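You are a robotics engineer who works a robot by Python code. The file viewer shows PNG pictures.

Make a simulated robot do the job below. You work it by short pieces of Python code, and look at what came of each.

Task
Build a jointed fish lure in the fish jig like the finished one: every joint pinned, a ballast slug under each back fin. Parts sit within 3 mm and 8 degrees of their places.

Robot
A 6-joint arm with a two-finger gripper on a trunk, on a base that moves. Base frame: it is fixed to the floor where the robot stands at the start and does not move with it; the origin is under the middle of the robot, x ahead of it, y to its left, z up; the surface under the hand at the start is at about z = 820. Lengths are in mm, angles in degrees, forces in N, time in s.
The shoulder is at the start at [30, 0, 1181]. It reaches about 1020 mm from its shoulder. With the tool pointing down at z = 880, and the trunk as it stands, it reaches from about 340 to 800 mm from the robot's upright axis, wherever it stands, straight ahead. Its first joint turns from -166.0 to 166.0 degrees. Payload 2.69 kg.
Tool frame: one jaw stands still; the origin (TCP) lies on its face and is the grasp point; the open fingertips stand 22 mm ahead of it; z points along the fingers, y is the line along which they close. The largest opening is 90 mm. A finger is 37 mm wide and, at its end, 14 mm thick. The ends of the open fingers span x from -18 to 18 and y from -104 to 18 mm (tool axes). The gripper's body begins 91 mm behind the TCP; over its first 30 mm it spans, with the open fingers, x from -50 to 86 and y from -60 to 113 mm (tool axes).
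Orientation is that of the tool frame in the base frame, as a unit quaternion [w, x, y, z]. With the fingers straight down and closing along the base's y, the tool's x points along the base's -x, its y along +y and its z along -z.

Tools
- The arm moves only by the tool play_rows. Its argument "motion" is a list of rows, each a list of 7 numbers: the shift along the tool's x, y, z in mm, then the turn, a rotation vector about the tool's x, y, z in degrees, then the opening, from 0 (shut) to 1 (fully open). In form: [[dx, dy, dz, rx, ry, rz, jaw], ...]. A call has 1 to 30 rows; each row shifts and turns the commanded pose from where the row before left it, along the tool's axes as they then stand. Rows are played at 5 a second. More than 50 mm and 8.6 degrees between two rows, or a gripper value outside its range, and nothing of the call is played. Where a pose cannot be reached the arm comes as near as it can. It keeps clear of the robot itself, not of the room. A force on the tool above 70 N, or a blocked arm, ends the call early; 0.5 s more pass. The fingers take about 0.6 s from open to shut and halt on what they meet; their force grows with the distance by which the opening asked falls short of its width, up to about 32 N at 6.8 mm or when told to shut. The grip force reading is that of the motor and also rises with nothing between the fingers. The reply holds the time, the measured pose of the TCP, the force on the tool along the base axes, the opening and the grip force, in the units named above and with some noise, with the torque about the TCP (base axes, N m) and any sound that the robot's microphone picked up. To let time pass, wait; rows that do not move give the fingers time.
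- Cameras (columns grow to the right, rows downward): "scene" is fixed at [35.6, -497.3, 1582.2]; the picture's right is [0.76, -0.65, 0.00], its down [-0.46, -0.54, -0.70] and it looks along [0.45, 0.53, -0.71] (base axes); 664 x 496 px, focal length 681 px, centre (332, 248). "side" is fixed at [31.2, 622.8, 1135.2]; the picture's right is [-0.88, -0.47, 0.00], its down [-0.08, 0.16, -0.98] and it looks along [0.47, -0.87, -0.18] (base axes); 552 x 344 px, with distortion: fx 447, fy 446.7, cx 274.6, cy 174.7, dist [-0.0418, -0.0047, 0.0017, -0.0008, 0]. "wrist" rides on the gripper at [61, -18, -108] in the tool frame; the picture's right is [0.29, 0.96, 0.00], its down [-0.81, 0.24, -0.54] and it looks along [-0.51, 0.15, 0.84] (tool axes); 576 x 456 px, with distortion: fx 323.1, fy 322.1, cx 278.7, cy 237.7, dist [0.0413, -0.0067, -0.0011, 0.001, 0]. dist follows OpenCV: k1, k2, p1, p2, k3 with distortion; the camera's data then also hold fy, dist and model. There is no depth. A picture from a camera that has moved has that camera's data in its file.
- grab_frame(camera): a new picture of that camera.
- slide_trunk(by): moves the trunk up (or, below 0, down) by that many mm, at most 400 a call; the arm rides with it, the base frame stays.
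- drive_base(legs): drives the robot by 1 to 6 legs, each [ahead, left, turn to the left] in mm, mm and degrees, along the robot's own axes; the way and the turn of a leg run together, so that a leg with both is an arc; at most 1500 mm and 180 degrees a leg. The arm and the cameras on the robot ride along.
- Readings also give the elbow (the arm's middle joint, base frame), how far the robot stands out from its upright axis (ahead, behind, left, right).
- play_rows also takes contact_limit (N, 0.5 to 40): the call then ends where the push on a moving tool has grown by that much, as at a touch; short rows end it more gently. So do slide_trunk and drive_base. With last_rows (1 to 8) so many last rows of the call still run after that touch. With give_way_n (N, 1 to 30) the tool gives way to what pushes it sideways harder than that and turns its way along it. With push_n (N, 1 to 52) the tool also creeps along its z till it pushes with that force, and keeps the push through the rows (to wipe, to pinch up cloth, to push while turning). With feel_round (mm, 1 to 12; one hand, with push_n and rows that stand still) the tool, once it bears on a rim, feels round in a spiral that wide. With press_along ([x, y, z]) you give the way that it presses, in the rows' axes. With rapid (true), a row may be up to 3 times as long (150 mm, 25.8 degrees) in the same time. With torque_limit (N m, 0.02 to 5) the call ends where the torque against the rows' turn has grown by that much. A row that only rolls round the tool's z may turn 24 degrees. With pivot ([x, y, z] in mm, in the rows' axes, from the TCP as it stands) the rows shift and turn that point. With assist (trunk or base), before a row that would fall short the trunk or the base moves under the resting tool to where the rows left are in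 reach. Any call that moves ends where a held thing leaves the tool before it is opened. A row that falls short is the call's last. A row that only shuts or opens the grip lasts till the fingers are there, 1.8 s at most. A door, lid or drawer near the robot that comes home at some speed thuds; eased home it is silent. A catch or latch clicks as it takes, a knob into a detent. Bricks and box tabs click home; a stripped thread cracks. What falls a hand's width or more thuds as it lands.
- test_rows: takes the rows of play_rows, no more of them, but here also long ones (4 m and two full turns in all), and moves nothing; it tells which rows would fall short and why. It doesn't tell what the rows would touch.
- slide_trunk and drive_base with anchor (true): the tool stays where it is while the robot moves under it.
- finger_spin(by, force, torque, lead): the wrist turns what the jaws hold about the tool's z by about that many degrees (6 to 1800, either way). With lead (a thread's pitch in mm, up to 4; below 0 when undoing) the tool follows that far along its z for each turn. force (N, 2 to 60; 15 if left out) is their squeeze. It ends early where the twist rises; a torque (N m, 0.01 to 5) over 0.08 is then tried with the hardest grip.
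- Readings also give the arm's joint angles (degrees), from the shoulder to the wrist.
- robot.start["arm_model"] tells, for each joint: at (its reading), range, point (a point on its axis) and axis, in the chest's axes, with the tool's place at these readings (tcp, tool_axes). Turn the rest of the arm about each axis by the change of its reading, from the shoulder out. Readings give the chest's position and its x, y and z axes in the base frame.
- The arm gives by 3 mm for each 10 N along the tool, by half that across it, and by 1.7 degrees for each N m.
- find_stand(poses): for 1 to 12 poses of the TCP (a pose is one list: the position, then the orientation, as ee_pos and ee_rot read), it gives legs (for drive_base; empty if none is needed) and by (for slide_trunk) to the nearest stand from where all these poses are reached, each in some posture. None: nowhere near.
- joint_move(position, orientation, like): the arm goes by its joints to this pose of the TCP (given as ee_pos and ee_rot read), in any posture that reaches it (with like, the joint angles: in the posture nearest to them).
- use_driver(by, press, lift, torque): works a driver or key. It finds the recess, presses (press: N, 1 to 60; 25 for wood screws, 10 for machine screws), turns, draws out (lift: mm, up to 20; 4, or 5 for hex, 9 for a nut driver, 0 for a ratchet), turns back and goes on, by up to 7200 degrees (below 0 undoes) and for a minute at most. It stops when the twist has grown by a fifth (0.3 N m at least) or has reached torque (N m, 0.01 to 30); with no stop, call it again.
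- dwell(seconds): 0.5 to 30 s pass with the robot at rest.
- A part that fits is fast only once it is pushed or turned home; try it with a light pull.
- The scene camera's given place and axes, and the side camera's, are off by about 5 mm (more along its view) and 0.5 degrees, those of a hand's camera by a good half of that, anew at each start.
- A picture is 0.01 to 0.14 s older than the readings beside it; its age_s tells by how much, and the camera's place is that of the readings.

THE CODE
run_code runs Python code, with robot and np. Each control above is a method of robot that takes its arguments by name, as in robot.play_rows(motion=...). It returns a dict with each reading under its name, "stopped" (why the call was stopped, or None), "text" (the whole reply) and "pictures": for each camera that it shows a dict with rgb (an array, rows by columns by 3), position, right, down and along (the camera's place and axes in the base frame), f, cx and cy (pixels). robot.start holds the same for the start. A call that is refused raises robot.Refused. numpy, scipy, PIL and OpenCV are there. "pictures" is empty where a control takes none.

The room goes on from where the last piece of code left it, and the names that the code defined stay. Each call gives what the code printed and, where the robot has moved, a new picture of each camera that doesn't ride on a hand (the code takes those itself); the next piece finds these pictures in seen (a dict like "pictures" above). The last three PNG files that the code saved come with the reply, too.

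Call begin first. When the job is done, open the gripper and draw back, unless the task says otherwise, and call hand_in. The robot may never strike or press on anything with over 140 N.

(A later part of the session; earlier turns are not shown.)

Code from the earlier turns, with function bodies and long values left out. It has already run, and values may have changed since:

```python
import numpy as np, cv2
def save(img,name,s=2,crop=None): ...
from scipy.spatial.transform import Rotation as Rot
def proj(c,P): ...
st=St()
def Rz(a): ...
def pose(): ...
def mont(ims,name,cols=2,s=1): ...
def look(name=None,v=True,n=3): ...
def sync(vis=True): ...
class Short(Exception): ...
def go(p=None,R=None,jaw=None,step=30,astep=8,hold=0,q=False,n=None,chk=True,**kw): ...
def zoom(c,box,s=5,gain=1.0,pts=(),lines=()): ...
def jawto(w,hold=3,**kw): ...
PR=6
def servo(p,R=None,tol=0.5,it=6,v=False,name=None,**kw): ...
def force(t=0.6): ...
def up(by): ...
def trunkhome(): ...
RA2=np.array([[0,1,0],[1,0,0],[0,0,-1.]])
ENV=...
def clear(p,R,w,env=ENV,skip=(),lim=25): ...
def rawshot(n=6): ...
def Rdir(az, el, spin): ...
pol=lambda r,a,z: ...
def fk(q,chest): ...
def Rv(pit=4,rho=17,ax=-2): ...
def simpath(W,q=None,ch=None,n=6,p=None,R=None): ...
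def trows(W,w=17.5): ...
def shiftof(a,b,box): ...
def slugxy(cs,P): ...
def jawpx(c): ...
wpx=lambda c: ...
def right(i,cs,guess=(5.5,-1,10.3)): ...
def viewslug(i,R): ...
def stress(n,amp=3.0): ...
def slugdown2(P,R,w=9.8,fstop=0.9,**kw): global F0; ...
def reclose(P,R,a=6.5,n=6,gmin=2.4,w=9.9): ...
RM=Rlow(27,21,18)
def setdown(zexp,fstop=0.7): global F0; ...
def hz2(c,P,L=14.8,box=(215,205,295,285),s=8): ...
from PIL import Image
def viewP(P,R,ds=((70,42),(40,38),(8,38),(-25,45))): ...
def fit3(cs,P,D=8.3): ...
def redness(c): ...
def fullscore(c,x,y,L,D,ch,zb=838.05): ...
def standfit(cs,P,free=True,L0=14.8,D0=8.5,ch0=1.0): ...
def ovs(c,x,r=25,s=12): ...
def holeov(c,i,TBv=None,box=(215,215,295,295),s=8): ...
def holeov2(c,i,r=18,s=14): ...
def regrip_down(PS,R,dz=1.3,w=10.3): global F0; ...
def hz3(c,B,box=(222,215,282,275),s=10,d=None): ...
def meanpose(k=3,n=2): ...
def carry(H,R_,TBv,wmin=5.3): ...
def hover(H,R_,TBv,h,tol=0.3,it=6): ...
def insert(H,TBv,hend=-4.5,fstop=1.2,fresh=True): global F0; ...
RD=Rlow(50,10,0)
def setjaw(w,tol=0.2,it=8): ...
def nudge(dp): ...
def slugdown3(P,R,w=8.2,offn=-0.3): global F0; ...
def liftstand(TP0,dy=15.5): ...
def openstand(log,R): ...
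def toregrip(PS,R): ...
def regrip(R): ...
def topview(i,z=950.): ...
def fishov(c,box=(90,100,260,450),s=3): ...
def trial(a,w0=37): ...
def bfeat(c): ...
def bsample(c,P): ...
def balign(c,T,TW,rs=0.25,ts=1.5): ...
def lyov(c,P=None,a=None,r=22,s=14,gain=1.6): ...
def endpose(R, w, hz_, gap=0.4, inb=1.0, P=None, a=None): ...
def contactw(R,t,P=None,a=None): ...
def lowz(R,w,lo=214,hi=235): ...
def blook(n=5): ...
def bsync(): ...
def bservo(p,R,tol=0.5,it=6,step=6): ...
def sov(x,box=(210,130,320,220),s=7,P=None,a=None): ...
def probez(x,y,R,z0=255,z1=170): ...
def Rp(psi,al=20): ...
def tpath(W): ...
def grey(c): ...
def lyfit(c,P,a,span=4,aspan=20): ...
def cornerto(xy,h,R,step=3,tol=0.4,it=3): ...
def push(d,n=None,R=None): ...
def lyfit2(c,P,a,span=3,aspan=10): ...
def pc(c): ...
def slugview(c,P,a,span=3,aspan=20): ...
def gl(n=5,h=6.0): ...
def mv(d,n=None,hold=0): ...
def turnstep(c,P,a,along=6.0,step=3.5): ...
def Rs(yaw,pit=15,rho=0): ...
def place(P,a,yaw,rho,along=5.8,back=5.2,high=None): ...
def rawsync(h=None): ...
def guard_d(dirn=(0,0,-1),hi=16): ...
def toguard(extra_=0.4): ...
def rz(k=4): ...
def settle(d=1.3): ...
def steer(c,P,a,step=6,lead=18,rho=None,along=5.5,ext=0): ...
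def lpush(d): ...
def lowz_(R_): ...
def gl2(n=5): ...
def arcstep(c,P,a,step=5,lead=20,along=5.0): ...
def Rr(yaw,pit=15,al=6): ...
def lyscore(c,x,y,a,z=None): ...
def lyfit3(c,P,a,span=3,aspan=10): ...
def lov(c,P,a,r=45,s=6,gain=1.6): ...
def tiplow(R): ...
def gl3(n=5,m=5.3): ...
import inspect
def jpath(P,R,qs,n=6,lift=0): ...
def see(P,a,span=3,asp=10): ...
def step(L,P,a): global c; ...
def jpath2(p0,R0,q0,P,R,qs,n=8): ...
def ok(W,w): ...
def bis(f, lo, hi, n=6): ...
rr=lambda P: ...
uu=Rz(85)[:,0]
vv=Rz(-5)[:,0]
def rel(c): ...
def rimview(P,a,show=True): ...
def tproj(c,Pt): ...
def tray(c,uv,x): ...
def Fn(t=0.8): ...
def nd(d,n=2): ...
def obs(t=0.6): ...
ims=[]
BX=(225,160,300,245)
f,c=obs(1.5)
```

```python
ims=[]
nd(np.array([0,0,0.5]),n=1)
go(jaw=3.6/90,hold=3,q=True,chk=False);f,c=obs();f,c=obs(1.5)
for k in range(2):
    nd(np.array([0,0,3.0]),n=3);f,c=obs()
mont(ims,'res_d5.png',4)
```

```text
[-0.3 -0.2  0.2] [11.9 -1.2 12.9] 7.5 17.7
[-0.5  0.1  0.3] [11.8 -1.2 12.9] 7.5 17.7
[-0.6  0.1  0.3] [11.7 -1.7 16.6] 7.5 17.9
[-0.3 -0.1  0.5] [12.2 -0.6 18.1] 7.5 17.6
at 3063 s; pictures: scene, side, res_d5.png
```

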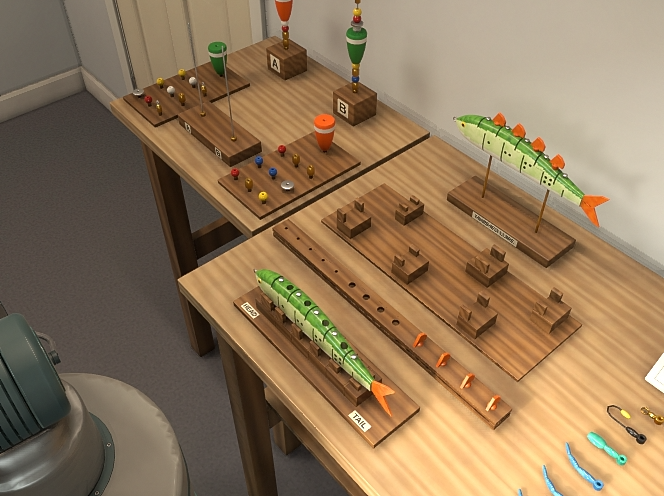

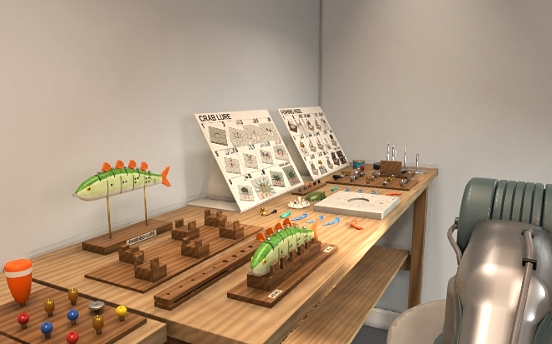

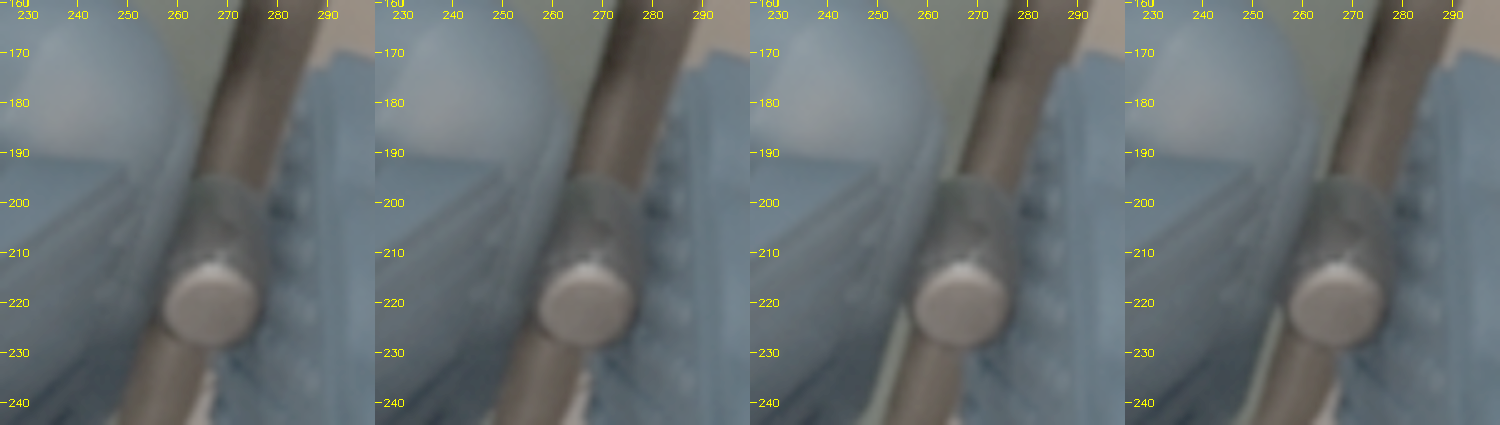

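```python
go(st.cp+[0,0,14],step=3,q=True,contact_limit=5,chk=False);go(st.cp-uu*35,step=3,q=True,contact_limit=5,chk=False)
ims=[];f,c=obs()
for k in range(2):
    p=st.cp.copy();go(p+vv*12+[0,0,8],n=1,q=True,chk=False);go(p-vv*12+[0,0,8],n=1,q=True,chk=False);go(p,n=1,q=True,chk=False)
f,c=obs(3);mont(ims,'res_d6.png',2)
force(0.5);st.cp=pose()[0]
for sp in ((90,90,90,90),(90,60,30,0)):
    W=[(st.cp+uu*30+[0,0,30],Rp(85,24)),((45,300,400),Rdir(-91.9,45,sp[0])),(pol(420,80,560),Rdir(-100,55,sp[1])),(pol(480,83,750),Rdir(-97,80,sp[2])),(pol(470,80,1000),Rdir(-97,89.9,sp[3]))]
    simpath(W);print(tpath(W))
print(RM.round(2),RD.round(2),RA2.round(2))
```

```text
[-0.7  0.   0.3] [-23.2   1.1  31.4] 7.5 17.3
[-0.5  0.1  0.2] [-22.7  -0.2  32.7] 7.5 17.9
   [ 31. 277. 260.] [-31. 102.   0.  90.   3.  12.  89.] e 0.0 min q5 4 dq 10 {}
   [ 45. 300. 400.] [-30.  89.   0.  91.  -2.  45.  90.] e 0.0 min q5 17 dq 6 {}
   [ 73. 414. 560.] [-26.  66.   0.  98.   1.  51.  90.] e 0.0 min q5 45 dq 4 {}
   [ 58. 476. 750.] [-29.  35.   0. 114.   0.  41.  91.] e 0.0 min q5 41 dq 6 {}
   [  82.  463. 1000.] [-26.   7.   0. 110.   0.  63.  88.] e 0.0 min q5 44 dq 6 {}
([1, 2, 3, 4, 5], 'every row is in reach')
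   [ 31. 277. 260.] [-31. 102.   0.  90.   3.  12.  89.] e 0.0 min q5 4 dq 10 {}
   [ 45. 300. 400.] [-30.  89.   0.  91.  -2.  45.  90.] e 0.0 min q5 17 dq 6 {}
   [ 73. 414. 560.] [-26.  66.   0.  98.   1.  51.  60.] e 0.0 min q5 45 dq 5 {}
   [ 58. 476. 750.] [-29.  35.   0. 114.   0.  41.  31.] e 0.0 min q5 41 dq 6 {}
   [  82.  463. 1000.] [-26.   7.   0. 110.   0.  63.  -2.] e 0.0 min q5 44 dq 6 {}
([1, 2, 3, 4, 5], 'every row is in reach')
[[-0.44  0.89 -0.12]
 [ 0.33  0.29  0.9 ]
 [ 0.83  0.36 -0.42]] [[-0.11  0.98  0.13]
 [ 0.77  0.    0.64]
 [ 0.63  0.17 -0.75]] [[ 0.  1.  0.]
 [ 1.  0.  0.]
 [ 0.  0. -1.]]
at 3076 s; pictures: scene, side, res_d6.png
```

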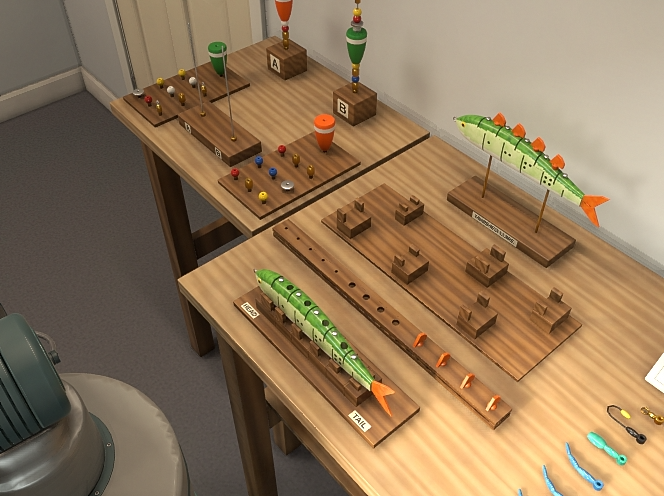

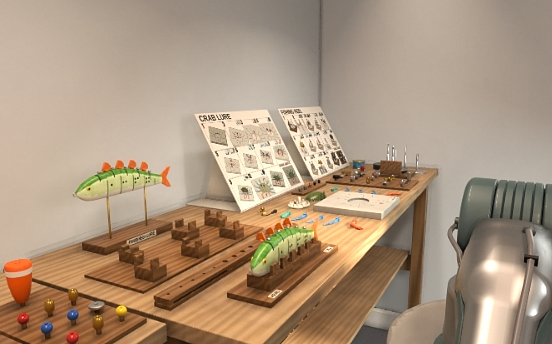

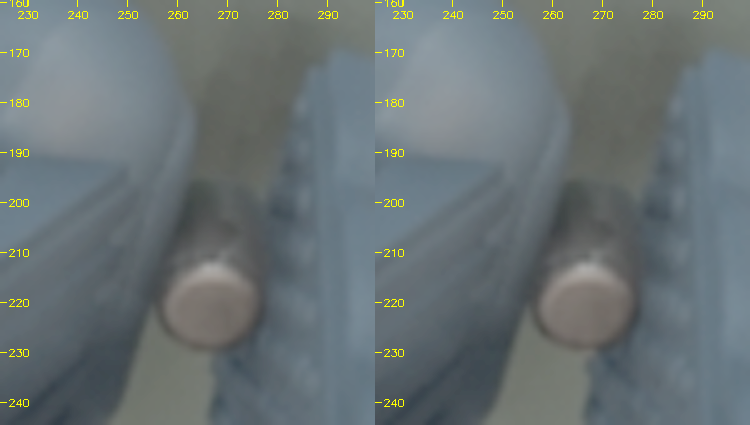

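```python
def held():
    w,g=st.last['gripper_width'],st.last['grip_force'];print('   ',np.round(st.last['ee_pos']),np.round(st.last['joint angles']),w,g)
    if w<6.5: raise Short('slug?')
go(st.cp+[0,0,5],Rp(85,26),step=5,astep=0.7,q=True,contact_limit=6);held()
W=[(st.cp+uu*20+[0,0,35],Rp(85,30)),((45,300,400),Rdir(-91.9,45,90)),(pol(420,80,560),Rdir(-100,55,90)),(pol(480,83,750),Rdir(-97,80,90)),(pol(470,80,1000),Rdir(-97,89.9,90))]
simpath(W);t=tpath(W);print(t)
if 'every row' in t[1]:
    for p,Q in W: go(p,Q,step=12,astep=2,q=True);held()
    ims=[];f,c=obs();mont(ims,'res_d7.png',1)
```

```text
[ 28. 248. 235.] [-31. 106.   0.  88.   3.  12.  88.] 7.5 17.3
   [ 30. 268. 270.] [-31. 102.   0.  88.   2.  20.  89.] e 0.0 min q5 13 dq 1 {}
   [ 45. 300. 400.] [-30.  89.   0.  91.  -2.  45.  90.] e 0.0 min q5 24 dq 4 {}
   [ 73. 414. 560.] [-26.  66.   0.  98.   1.  51.  90.] e 0.0 min q5 45 dq 4 {}
   [ 58. 476. 750.] [-29.  35.   0. 114.   0.  41.  91.] e 0.0 min q5 41 dq 6 {}
   [  82.  463. 1000.] [-26.   7.   0. 110.   0.  63.  88.] e 0.0 min q5 44 dq 6 {}
([1, 2, 3, 4, 5], 'every row is in reach')
    [ 31. 268. 270.] [-31. 102.   0.  89.   2.  20.  89.] 7.5 17.7
    [ 45. 301. 399.] [-31.  89.   0.  92.  -2.  44.  90.] 7.5 17.3
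    [ 73. 414. 559.] [-26.  66.   0.  98.   1.  51.  90.] 7.5 17.9
    [ 57. 477. 749.] [-30.  35.   0. 114.   0.  41.  92.] 7.5 16.5
    [  82.  463. 1000.] [-26.   7.   0. 110.   0.  64.  88.] 7.5 17.5
[-0.6 -0.1  0.1] [199.2  34.  803.8] 7.5 17.5
at 3095 s; pictures: scene, side, res_d7.png
```

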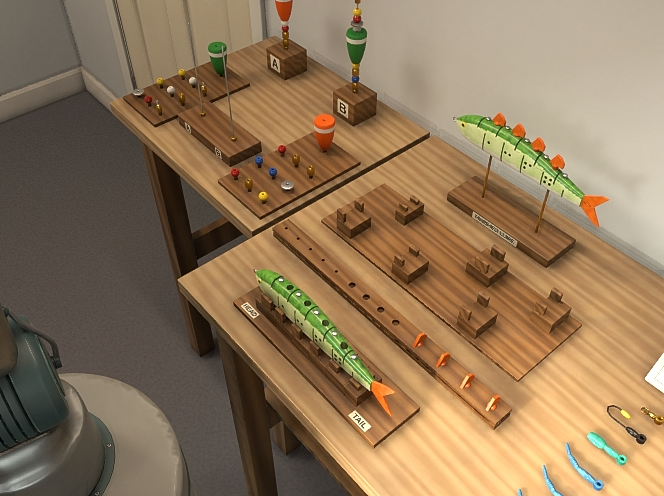

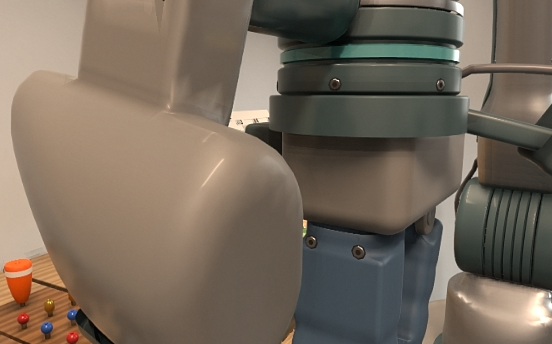

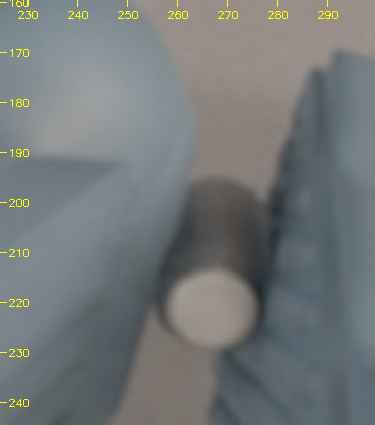

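```python
trunkhome();force(0.5);st.cp=pose()[0];held()
W=[((190,430,1100),Rz(67)@RA2),((290,300,1100),Rz(46)@RA2),((400,150,1060),Rz(20)@RA2),((480,-33,980),RA2)]
print(np.degrees(Rot.from_matrix(st.cR@RA2.T).as_rotvec()));simpath(W);t=tpath(W);print(t)
if 'every row' in t[1]:
    for p,Q in W: go(p,Q,step=15,astep=3,q=True);held()
    c=look();print(c['tcp'],st.last['ee_pos']);save(c['rgb'],'res_d8.png',2)
print(ENV);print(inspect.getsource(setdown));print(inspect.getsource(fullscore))
```

```text
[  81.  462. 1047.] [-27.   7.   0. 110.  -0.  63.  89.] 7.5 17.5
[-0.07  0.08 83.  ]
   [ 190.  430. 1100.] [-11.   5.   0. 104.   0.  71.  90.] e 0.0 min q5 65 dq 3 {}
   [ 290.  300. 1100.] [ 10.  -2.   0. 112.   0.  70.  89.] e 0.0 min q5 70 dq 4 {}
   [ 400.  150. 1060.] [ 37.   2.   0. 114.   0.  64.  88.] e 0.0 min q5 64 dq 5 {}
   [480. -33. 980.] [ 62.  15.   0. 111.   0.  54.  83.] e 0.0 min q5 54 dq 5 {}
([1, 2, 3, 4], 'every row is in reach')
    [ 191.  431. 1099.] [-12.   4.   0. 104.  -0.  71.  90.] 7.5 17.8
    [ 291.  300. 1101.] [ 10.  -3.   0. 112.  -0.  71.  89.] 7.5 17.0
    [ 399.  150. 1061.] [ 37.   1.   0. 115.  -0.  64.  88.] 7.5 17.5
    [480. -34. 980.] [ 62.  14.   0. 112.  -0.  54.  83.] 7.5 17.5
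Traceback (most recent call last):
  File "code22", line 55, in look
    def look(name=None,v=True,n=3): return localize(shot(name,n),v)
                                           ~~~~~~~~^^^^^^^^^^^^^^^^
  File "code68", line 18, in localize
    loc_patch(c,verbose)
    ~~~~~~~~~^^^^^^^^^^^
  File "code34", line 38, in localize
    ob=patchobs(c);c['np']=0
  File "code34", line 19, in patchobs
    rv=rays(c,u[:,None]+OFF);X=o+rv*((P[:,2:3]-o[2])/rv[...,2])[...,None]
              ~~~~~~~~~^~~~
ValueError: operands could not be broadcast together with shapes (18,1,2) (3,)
at 3109 s; pictures: scene, side
```

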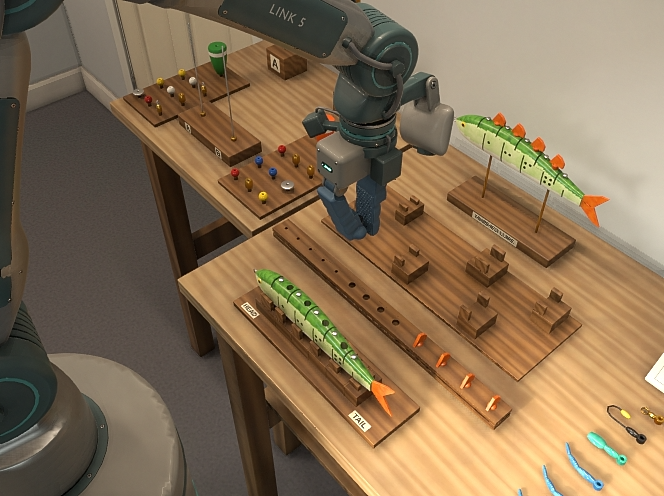

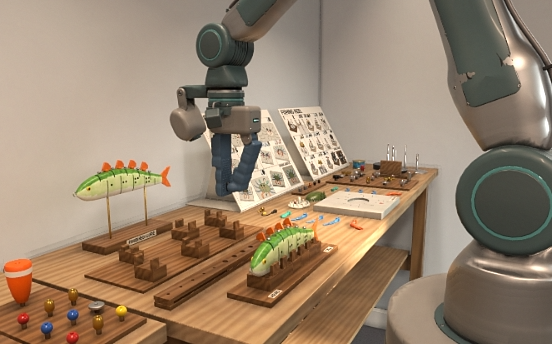

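```python
import linecache,ast,re,types
codes={k:''.join(v[2]) for k,v in linecache.cache.items() if re.fullmatch(r'code\d+',k)}
keys=sorted(codes,key=lambda k:int(k[4:]));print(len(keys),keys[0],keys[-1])
def topassign(src):
    out=set()
    def walk(n):
        for ch in ast.iter_child_nodes(n):
            if isinstance(ch,(ast.FunctionDef,ast.ClassDef)): out.add(ch.name);continue
            if isinstance(ch,(ast.Lambda,ast.ListComp,ast.DictComp,ast.GeneratorExp,ast.SetComp)): continue
            if isinstance(ch,ast.Name) and isinstance(ch.ctx,ast.Store): out.add(ch.id)
            walk(ch)
    try: walk(ast.parse(src))
    except Exception as e: pass
    return out
ASG={}
for k in keys:
    for n_ in topassign(codes[k]): ASG.setdefault(n_,[]).append(int(k[4:]))
import dis
def gl(fn,seen_):
    if fn in seen_: return
    seen_.add(fn)
    def names(co):
        s={i.argval for i in dis.get_instructions(co) if i.opname in('LOAD_GLOBAL','LOAD_NAME')}
        for c_ in co.co_consts:
            if isinstance(c_,types.CodeType): s|=names(c_)
        return s
    for n_ in names(fn.__code__):
        if n_ in globals():
            USED.setdefault(n_,set()).add(fn.__name__+'@'+fn.__code__.co_filename[4:])
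            g_=globals()[n_]
            if isinstance(g_,types.FunctionType) and g_.__code__.co_filename.startswith('code'): gl(g_,seen_)
USED={};sn=set()
for n_ in 'look loc_patch localize viewP standfit regrip_down regrip toregrip carry hover insert sync servo clear topview holeov holeov2 hz hz3 tri stress pushpin pincheck setdown fullscore'.split():
    if n_ in globals(): gl(globals()[n_],sn)
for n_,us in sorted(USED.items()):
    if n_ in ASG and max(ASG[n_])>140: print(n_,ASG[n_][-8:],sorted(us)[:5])
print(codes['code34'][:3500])
```

```text
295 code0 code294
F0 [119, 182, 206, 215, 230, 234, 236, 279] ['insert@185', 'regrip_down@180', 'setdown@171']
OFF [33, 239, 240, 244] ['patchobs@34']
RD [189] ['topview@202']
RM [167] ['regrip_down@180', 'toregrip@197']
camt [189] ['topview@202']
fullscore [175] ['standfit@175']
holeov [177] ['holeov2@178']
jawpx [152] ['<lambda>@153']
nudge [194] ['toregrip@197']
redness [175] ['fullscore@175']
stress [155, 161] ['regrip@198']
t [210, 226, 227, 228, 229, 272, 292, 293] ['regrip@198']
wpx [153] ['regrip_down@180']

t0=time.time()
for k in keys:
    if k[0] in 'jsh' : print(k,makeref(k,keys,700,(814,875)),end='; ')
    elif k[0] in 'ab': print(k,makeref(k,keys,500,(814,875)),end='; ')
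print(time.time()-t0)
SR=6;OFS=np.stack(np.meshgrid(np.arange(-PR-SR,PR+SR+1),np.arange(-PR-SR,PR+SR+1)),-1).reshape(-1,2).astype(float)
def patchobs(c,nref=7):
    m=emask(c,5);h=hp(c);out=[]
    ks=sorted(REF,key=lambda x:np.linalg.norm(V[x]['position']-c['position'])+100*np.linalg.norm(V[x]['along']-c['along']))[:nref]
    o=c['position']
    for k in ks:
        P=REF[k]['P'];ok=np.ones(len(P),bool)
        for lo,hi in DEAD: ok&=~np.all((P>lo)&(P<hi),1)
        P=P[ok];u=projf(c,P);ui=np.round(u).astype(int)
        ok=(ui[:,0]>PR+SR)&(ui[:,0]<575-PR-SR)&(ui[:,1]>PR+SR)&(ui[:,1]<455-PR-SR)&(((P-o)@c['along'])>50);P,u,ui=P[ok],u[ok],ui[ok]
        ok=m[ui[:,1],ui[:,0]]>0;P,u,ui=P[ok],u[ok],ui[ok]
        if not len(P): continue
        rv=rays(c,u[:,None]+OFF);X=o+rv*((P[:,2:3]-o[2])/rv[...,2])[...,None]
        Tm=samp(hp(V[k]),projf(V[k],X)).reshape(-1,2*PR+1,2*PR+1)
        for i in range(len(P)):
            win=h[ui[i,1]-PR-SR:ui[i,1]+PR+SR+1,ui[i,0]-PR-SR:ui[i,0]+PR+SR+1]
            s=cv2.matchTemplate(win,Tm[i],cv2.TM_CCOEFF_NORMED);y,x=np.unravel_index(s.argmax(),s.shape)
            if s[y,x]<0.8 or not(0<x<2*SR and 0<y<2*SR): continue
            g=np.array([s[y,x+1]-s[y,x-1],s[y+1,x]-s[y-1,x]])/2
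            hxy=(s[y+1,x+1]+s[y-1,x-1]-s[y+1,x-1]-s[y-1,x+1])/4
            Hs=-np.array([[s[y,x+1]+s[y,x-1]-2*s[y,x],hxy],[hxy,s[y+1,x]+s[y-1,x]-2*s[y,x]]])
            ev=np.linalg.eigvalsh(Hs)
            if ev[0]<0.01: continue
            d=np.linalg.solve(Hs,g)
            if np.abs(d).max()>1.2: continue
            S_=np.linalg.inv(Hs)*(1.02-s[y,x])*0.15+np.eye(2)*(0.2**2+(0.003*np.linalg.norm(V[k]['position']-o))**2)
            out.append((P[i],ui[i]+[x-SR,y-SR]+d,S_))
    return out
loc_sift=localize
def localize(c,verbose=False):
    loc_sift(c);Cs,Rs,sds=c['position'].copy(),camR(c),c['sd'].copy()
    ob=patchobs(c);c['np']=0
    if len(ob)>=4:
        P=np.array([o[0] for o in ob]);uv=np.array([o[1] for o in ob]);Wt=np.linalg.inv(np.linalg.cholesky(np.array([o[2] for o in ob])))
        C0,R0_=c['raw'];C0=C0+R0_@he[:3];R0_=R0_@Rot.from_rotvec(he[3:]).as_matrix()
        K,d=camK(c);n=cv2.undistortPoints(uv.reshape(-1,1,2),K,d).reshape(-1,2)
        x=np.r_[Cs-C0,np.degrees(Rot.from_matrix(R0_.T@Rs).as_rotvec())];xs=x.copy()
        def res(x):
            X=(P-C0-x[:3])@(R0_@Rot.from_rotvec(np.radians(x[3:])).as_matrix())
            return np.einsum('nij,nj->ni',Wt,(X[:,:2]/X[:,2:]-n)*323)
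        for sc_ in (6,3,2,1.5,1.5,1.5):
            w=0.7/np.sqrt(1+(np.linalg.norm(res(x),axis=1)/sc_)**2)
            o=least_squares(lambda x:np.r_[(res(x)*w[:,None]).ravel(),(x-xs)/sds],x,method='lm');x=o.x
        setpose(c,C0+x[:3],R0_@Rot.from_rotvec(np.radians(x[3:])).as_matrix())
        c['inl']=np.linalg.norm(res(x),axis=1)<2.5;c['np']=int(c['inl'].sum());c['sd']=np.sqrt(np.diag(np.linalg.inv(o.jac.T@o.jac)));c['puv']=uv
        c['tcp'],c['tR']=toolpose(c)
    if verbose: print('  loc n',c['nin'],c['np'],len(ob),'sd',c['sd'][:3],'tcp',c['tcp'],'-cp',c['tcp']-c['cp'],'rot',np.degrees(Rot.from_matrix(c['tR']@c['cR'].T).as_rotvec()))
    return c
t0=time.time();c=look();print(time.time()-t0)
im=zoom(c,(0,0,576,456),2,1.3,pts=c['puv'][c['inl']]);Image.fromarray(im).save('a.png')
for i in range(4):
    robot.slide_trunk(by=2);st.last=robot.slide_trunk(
at 3109 s; pictures: none, as the robot has not moved
```

```python
print([l for l in codes['code33'].split('\n') if 'OFF=' in l])
OFF=np.stack(np.meshgrid(np.arange(-PR,PR+1),np.arange(-PR,PR+1)),-1).reshape(-1,2).astype(float)
for n_,us in sorted(USED.items()):
    if n_ in ASG and len(ASG[n_])>1 and max(ASG[n_])>max(int(x.split('@')[1]) for x in us): print(n_,ASG[n_][-8:],sorted(us)[:4])
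c=look();print(c['tcp'],st.last['ee_pos']);save(c['rgb'],'res_d8.png',2)
print(ENV)
```

```text
['PR=6;OFF=np.stack(np.meshgrid(np.arange(-PR,PR+1),np.arange(-PR,PR+1)),-1).reshape(-1,2).astype(float)']
F0 [119, 182, 206, 215, 230, 234, 236, 279] ['insert@185', 'regrip_down@180', 'setdown@171']
OFF [33, 239, 240, 244] ['patchobs@34']
extra [23, 103] ['go@23', 'pushpin@83']
localize [22, 34, 68] ['look@22']
rimscore [41, 62] ['rim@41']
shot [6, 30, 33] ['look@22']
t [210, 226, 227, 228, 229, 272, 292, 293] ['regrip@198']
trunkhome [38, 101, 102] ['pincheck@76']
  loc n 54 16 26 sd [0.24 0.24 0.28] tcp [479.35 -31.91 979.41] -cp [-0.65  1.09 -0.59] rot [-0.03 -0.14  0.18]
[479.35 -31.91 979.41] [480.3, -34.2, 980.3]
{'table': ((250, 900), (-900, 165), 819.5), 'strip': ((462, 494.5), (-300, 155), 838.05), 'cradleblk': ((537, 680), (-270, 125), 851), 'cradlewall': ((549, 680), (-260, 115), 868), 'jigbase': ((335, 416), (-245, 70), 832), 'jigblk': ((350, 399), (-190, 50), 872), 'fish': ((360, 389), (-100, 62), 909), 'fish2': ((362, 386), (-150, -100), 898), 'tail': ((365, 383), (-215, -150), 890), 'fin0': ((468, 492), (-158, -146), 855.5), 'fin1': ((468, 492), (-200, -188), 855.5), 'fin2': ((468, 492), (-242, -230), 855.5), 'fin3': ((468, 492), (-284, -272), 855.5)}
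at 3109 s; pictures: res_d8.png
```

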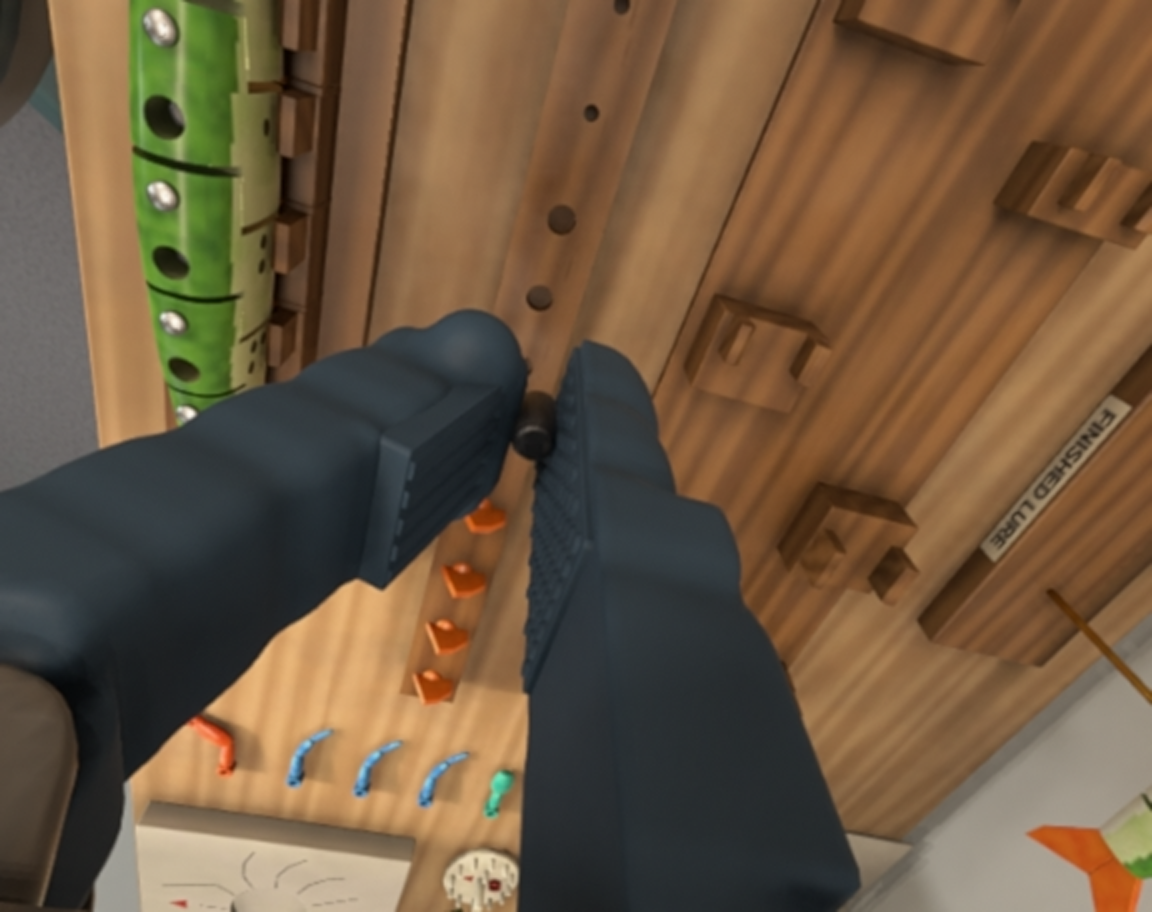

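```python
sync();print(clear(np.array([496,-34,853.]),RA2,7.5,lim=12))
go([496,-34,900],RA2,step=12,q=True);held()
c=servo([496.0,-34,868],RA2,tol=(0.3,0.8,0.8),contact_limit=3);held()
Ed=np.array([[494.5,y,838.05] for y in np.linspace(-70,0,8)]);Ed0=Ed-[32.5,0,0]
sl=c['tcp']+c['tR']@np.array([2,-3.7,15.3]);print('slug nose',sl)
Image.fromarray(zoom(c,(200,90,330,260),6,1.6,lines=[proj(c,Ed),proj(c,Ed0)])).save('res_d9.png')
```

```text
[('fixed', 'table', 11.5), ('fixed', 'strip', 2.0), ('fixedback', 'strip', 11.5), ('moving', 'strip', 4.2)]
    [496. -35. 903.] [ 62.  22.   0. 113.  -0.  44.  83.] 7.5 17.5
servo [495.96 -34.45 868.5 ] e [-0.04 -0.45  0.5 ] rot [-0.13  0.04 -0.3 ] n 2 4 sd 0.33 it 1 F [0.27, -0.12, -0.23] w 7.5
    [497. -34. 870.] [ 62.  25.   0. 115.  -0.  40.  83.] 7.5 18.0
slug nose [492.26 -32.47 853.2 ]
at 3114 s; pictures: scene, side, res_d9.png
```

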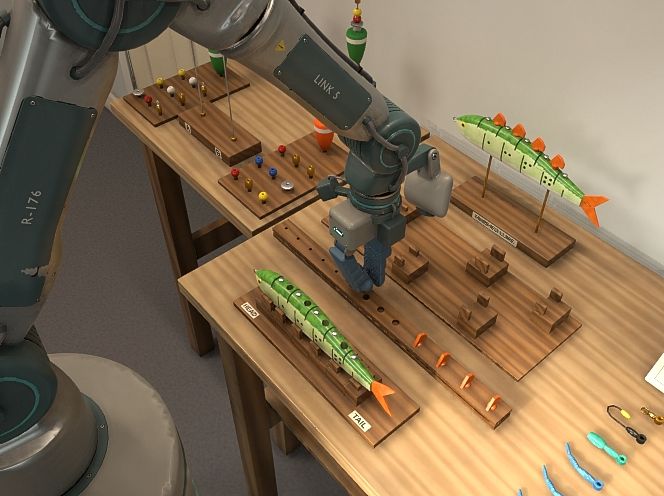

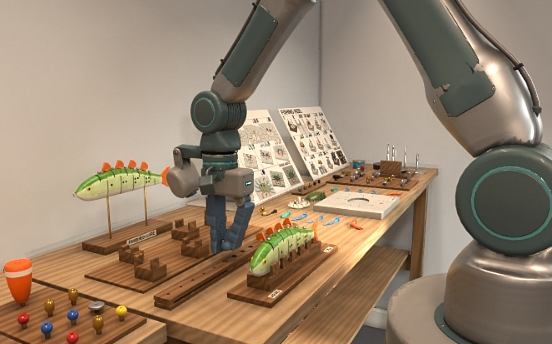

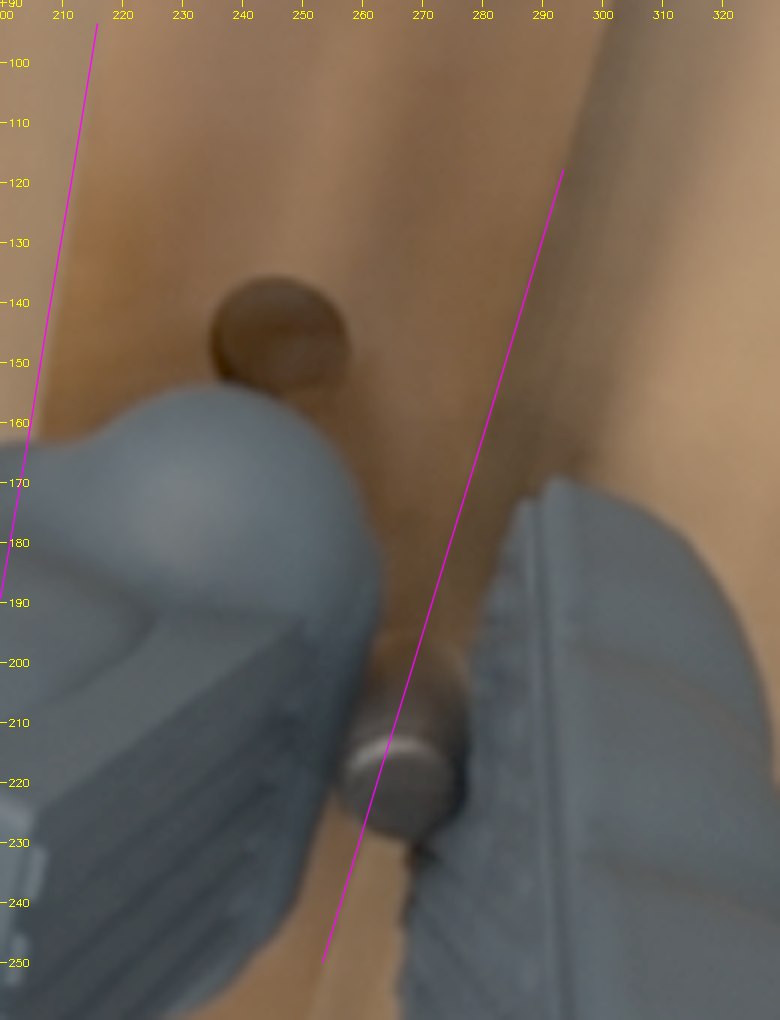

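```python
nudge(np.array([0.5,0,0]));F0=force(1.0)
for s_ in (-3,-3,-2,-1.5,-1.5,-1):
    up(s_);F=force(0.5)-F0;c=look(v=False,n=2);print(c['tcp'],F.round(1),c['np'])
    if np.linalg.norm(F)>1.2: break
else:
    st.cp=c['tcp'].copy()
    for k in range(8):
        go(st.cp+[-0.4,0,0],n=1,hold=1,q=True,contact_limit=3);F=force(0.7)-F0;c=look(v=False,n=2);print('side',c['tcp'],F.round(1))
        if F[0]>0.6: break
Image.fromarray(zoom(c,(200,120,330,260),6,1.6,lines=[proj(c,Ed),proj(c,Ed0)])).save('res_e1.png')
```

```text
[496.02 -33.87 866.8 ] [-0.3 -0.1  0.3] 6
[495.98 -33.72 863.21] [0.3 0.2 0. ] 6
[497.25 -34.6  860.22] [-0.1  0.   0.3] 3
[497.08 -35.74 859.21] [-0.  -0.2 -0.3] 4
[496.3  -34.31 858.7 ] [0.6 0.  0.1] 0
[495.98 -34.77 856.41] [ 0.2 -0.1 -0.2] 4
side [496.9  -36.21 856.04] [ 0.4 -0.4 -0.1]
side [496.94 -34.95 855.98] [-0.3 -0.2  0.1]
side [495.46 -34.88 856.42] [ 0.2 -0.1  0.2]
side [494.41 -34.4  857.31] [-0.  0. -0.]
side [494.09 -34.23 856.68] [-0.1  0.2 -0.5]
side [495.11 -34.71 855.86] [ 0.3  0.4 -0.1]
side [494.01 -33.68 857.81] [ 0.2  0.3 -0.1]
side [494.02 -33.7  857.66] [0.3 0.1 0.2]
at 3133 s; pictures: scene, side, res_e1.png
```

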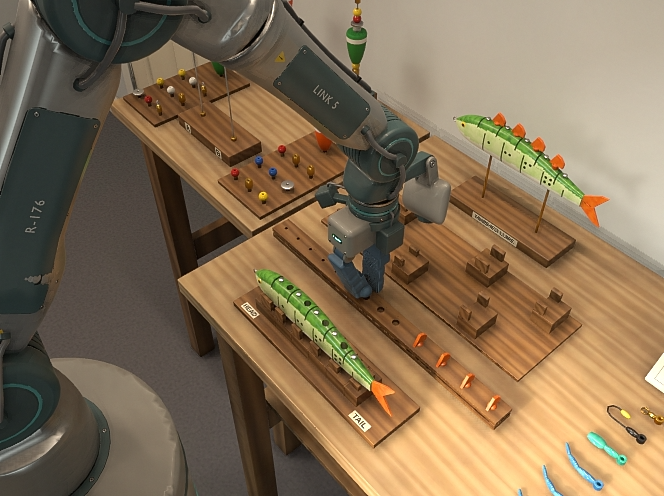

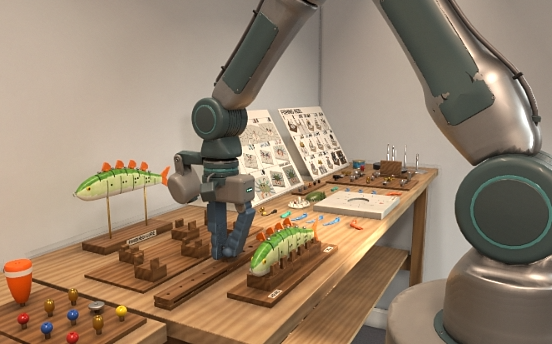

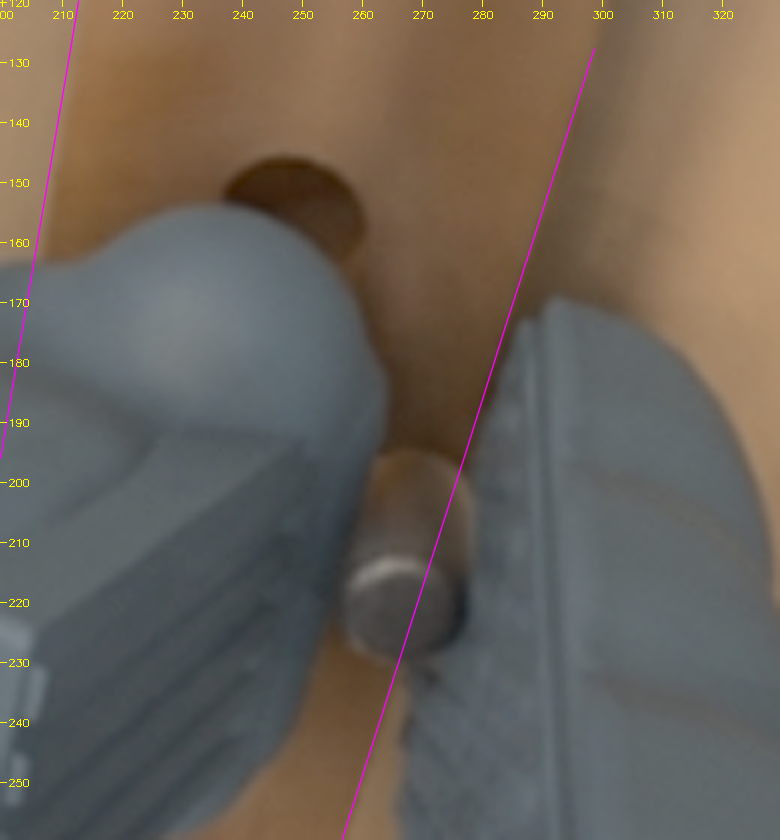

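```python
F0=force(1.5)
for k in range(4):
    go(st.cp+[-0.4,0,0],n=1,hold=1,q=True,contact_limit=3);F=force(1.0)-F0;print('side',st.last['ee_pos'],F.round(1))
    if F[0]>0.6: break
for k in range(12):
    up(-0.8 if k<2 else -0.5);F=force(0.7)-F0;print(st.last['ee_pos'],F.round(1),st.last['gripper_width'],st.last['grip_force'])
    if F[2]>1.6: break
c=look(v=False,n=4);print(c['tcp'])
Image.fromarray(zoom(c,(200,120,330,260),6,1.6,lines=[proj(c,Ed),proj(c,Ed0)])).save('res_e2.png')
```

```text
t 3135.3 p [494.2 -34.3 857.7] err [1.82 0.47 1.29] rerr [-0.16 -0.16 -0.24] F [1.3, -0.2, 0.3] w 7.5 g 17.6 stop stopped in row 2: the force on the tool changed by as much as was asked; the commanded pose now lies on the row's line, as far along as the tool got 
   >> ["stopped in row 2: the force on the tool changed by as much as was asked; the commanded pose now lies on the row's line, as far along as the tool got"]
side [494.2, -34.3, 857.7] [ 0.9  0.5 -0.1]
[494.2, -34.3, 857.7] [0.9 0.3 0.1] 7.5 17.2
[495.2, -33.9, 856.0] [ 0.5 -0.3 -0.1] 7.5 17.5
[495.2, -33.9, 856.0] [ 0.9 -0.6 -0.2] 7.5 17.1
[495.2, -33.9, 855.7] [0.7 0.  0.4] 7.5 17.2
[495.1, -35.0, 855.5] [1.3 0.1 0.2] 7.5 17.6
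[495.1, -35.0, 855.5] [0.9 0.2 0.3] 7.5 17.5
[495.1, -35.0, 855.5] [0.9 0.2 0.1] 7.5 16.9
[495.5, -34.2, 853.2] [ 0.8 -0.3  0.1] 7.5 17.4
[495.5, -34.2, 853.2] [ 1.  -0.6 -0.2] 7.5 17.3
[495.5, -34.1, 852.9] [ 1.  -0.6  0.4] 7.5 17.3
[494.9, -34.0, 851.8] [ 1.  -0.3 -0.2] 7.5 17.6
[494.9, -34.0, 851.8] [ 1.   0.1 -0.1] 7.5 17.0
[494.39 -32.95 851.64]
at 3151 s; pictures: scene, side, res_e2.png
```

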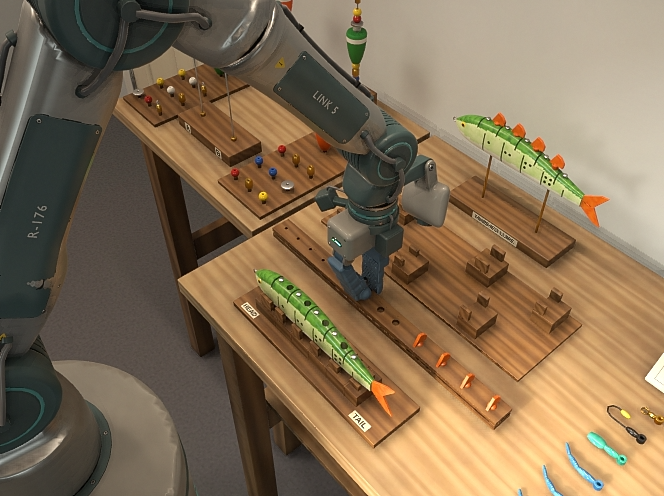

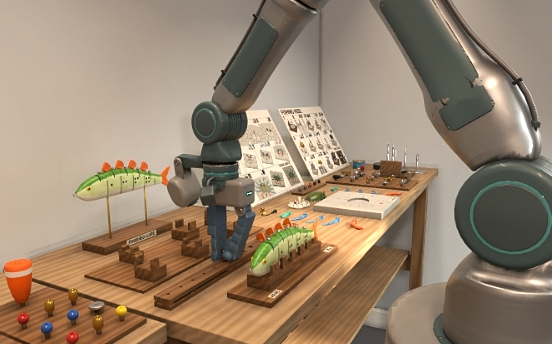

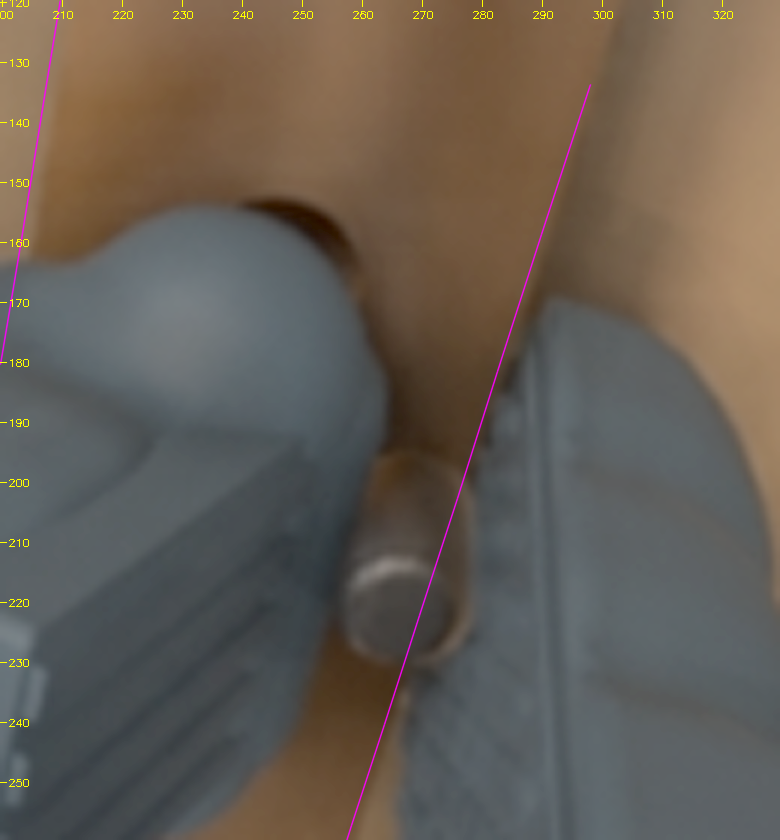

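```python
for k in range(7):
    up(-0.4);F=force(0.8)-F0;c=look(v=False,n=2);print(st.last['ee_pos'],c['tcp'],F.round(1),st.last['gripper_width'],st.last['grip_force'])
    if F[2]>1.3: break
c=look(v=False,n=4);print(c['tcp'])
Image.fromarray(zoom(c,(200,120,330,260),6,1.6,lines=[proj(c,Ed),proj(c,Ed0)])).save('res_e3.png')
```

```text
[494.9, -34.0, 851.8] [494.29 -33.   851.52] [ 1.  -0.1 -0.8] 7.5 17.5
[496.0, -33.5, 851.1] [494.3  -33.34 851.22] [ 0.2 -0.5  1.1] 7.5 17.5
[495.9, -33.4, 851.0] [495.74 -33.98 851.74] [-0.2 -0.4  3.5] 7.5 17.1
[494.58 -33.16 851.55]
at 3155 s; pictures: scene, side, res_e3.png
```

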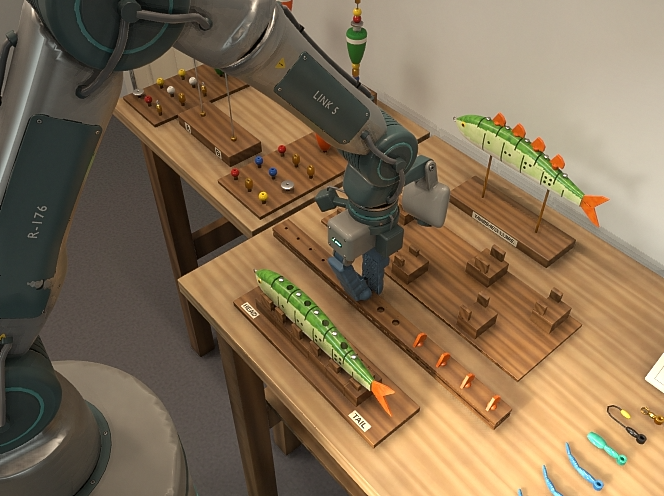

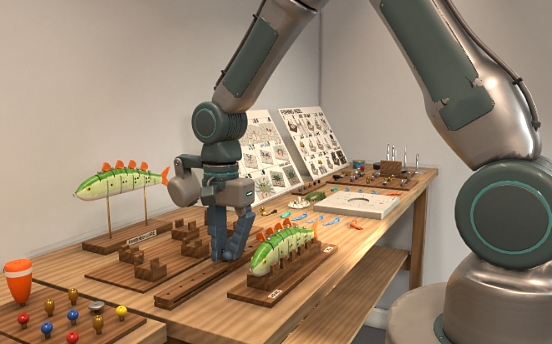

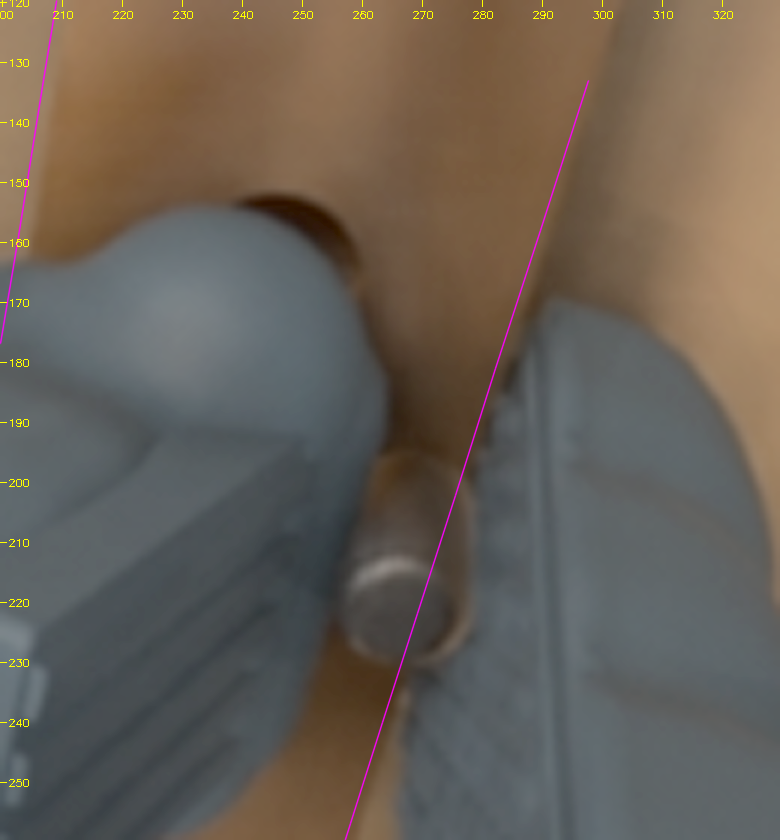

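```python
up(0.4);print((force(0.8)-F0).round(1));BX=(225,160,310,250);ims=[]
jawto(11,hold=2,q=True);print((force(0.8)-F0).round(1),st.last['gripper_width']);c=look(v=False,n=4);ims.append(zoom(c,BX,5,1.8))
st.cp=c['tcp'].copy();go(st.cp+[0.8,0,0],n=2,hold=1,q=True);up(2.5);print((force(0.6)-F0).round(1));c=look(v=False,n=4);ims.append(zoom(c,BX,5,1.8));print(c['tcp'])
jawto(17,hold=2,q=True);c=look(v=False,n=4);ims.append(zoom(c,BX,5,1.8));print(c['tcp'],(force(0.6)-F0).round(1))
mont(ims,'res_e4.png',3)
```

```text
[ 0.3 -0.4  1.3]
[1.1 0.1 1. ] 10.2
[-0.3 -0.4 -0.3]
[495.53 -33.63 852.01]
[495.62 -33.57 851.3 ] [-0.2 -0.2  0. ]
at 3162 s; pictures: scene, side, res_e4.png
```

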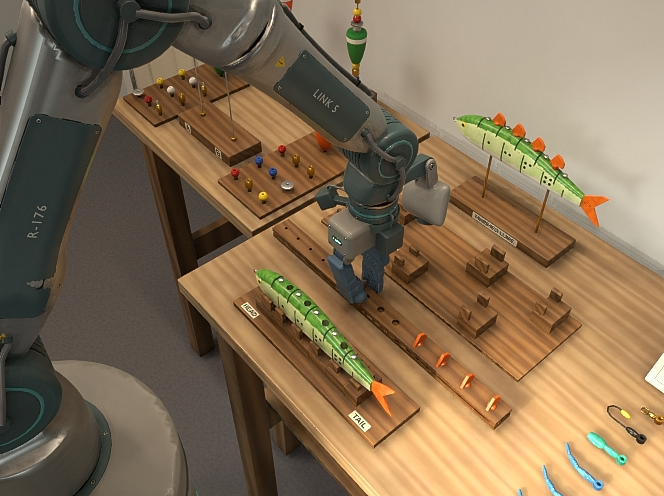

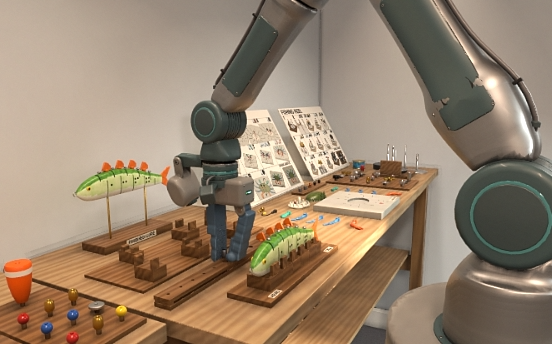

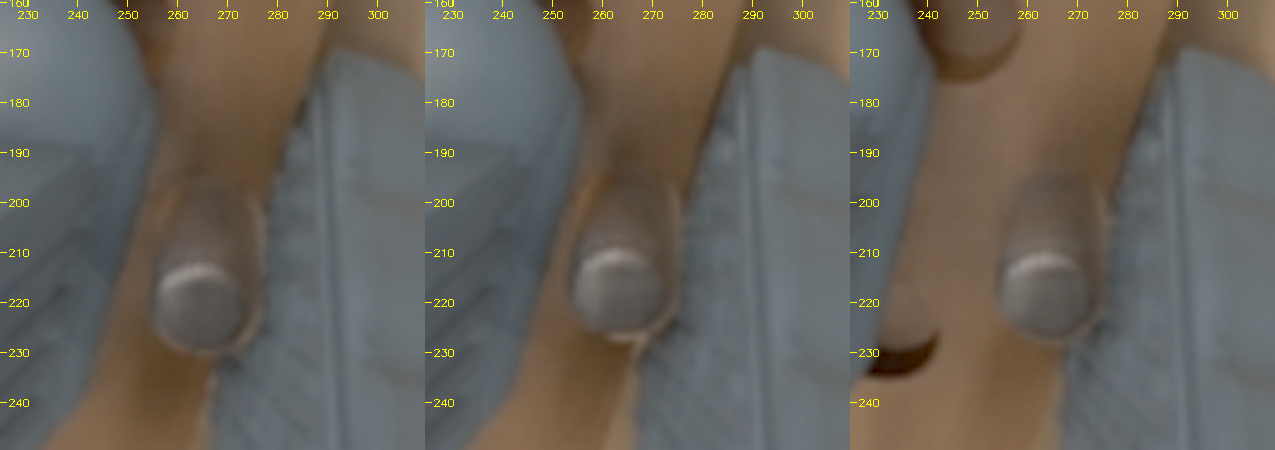

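```python
ims=[]
for s_ in (3,3,3): up(s_)
c=look(v=False,n=4);print(c['tcp'],st.last['ee_pos']);ims.append(zoom(c,BX,5,1.8))
jawto(24,hold=1,q=True);z=0.5*(c['tcp'][2]+st.last['ee_pos'][2])
if z<861.7: up(min(3,862.2-z))
c=look(v=False,n=4);print(c['tcp'],st.last['ee_pos']);st.cp=c['tcp'].copy()
for k in range(2):
    go(st.cp+[-6.3,-0.8,0],n=8,hold=1,q=True,contact_limit=2.5);c=look(v=False,n=4);print(c['tcp'],st.last['contact_force']);ims.append(zoom(c,BX,5,1.8))
    if st.last['stopped']: break
mont(ims,'res_e5.png',3)
```

```text
[494.53 -32.9  861.58] [495.0, -32.4, 862.1]
[494.73 -33.31 862.41] [494.9, -34.1, 862.6]
[488.72 -34.18 861.74] [-0.7, -0.2, 0.0]
[482.23 -34.79 861.84] [-0.4, 0.0, 0.4]
at 3169 s; pictures: scene, side, res_e5.png
```

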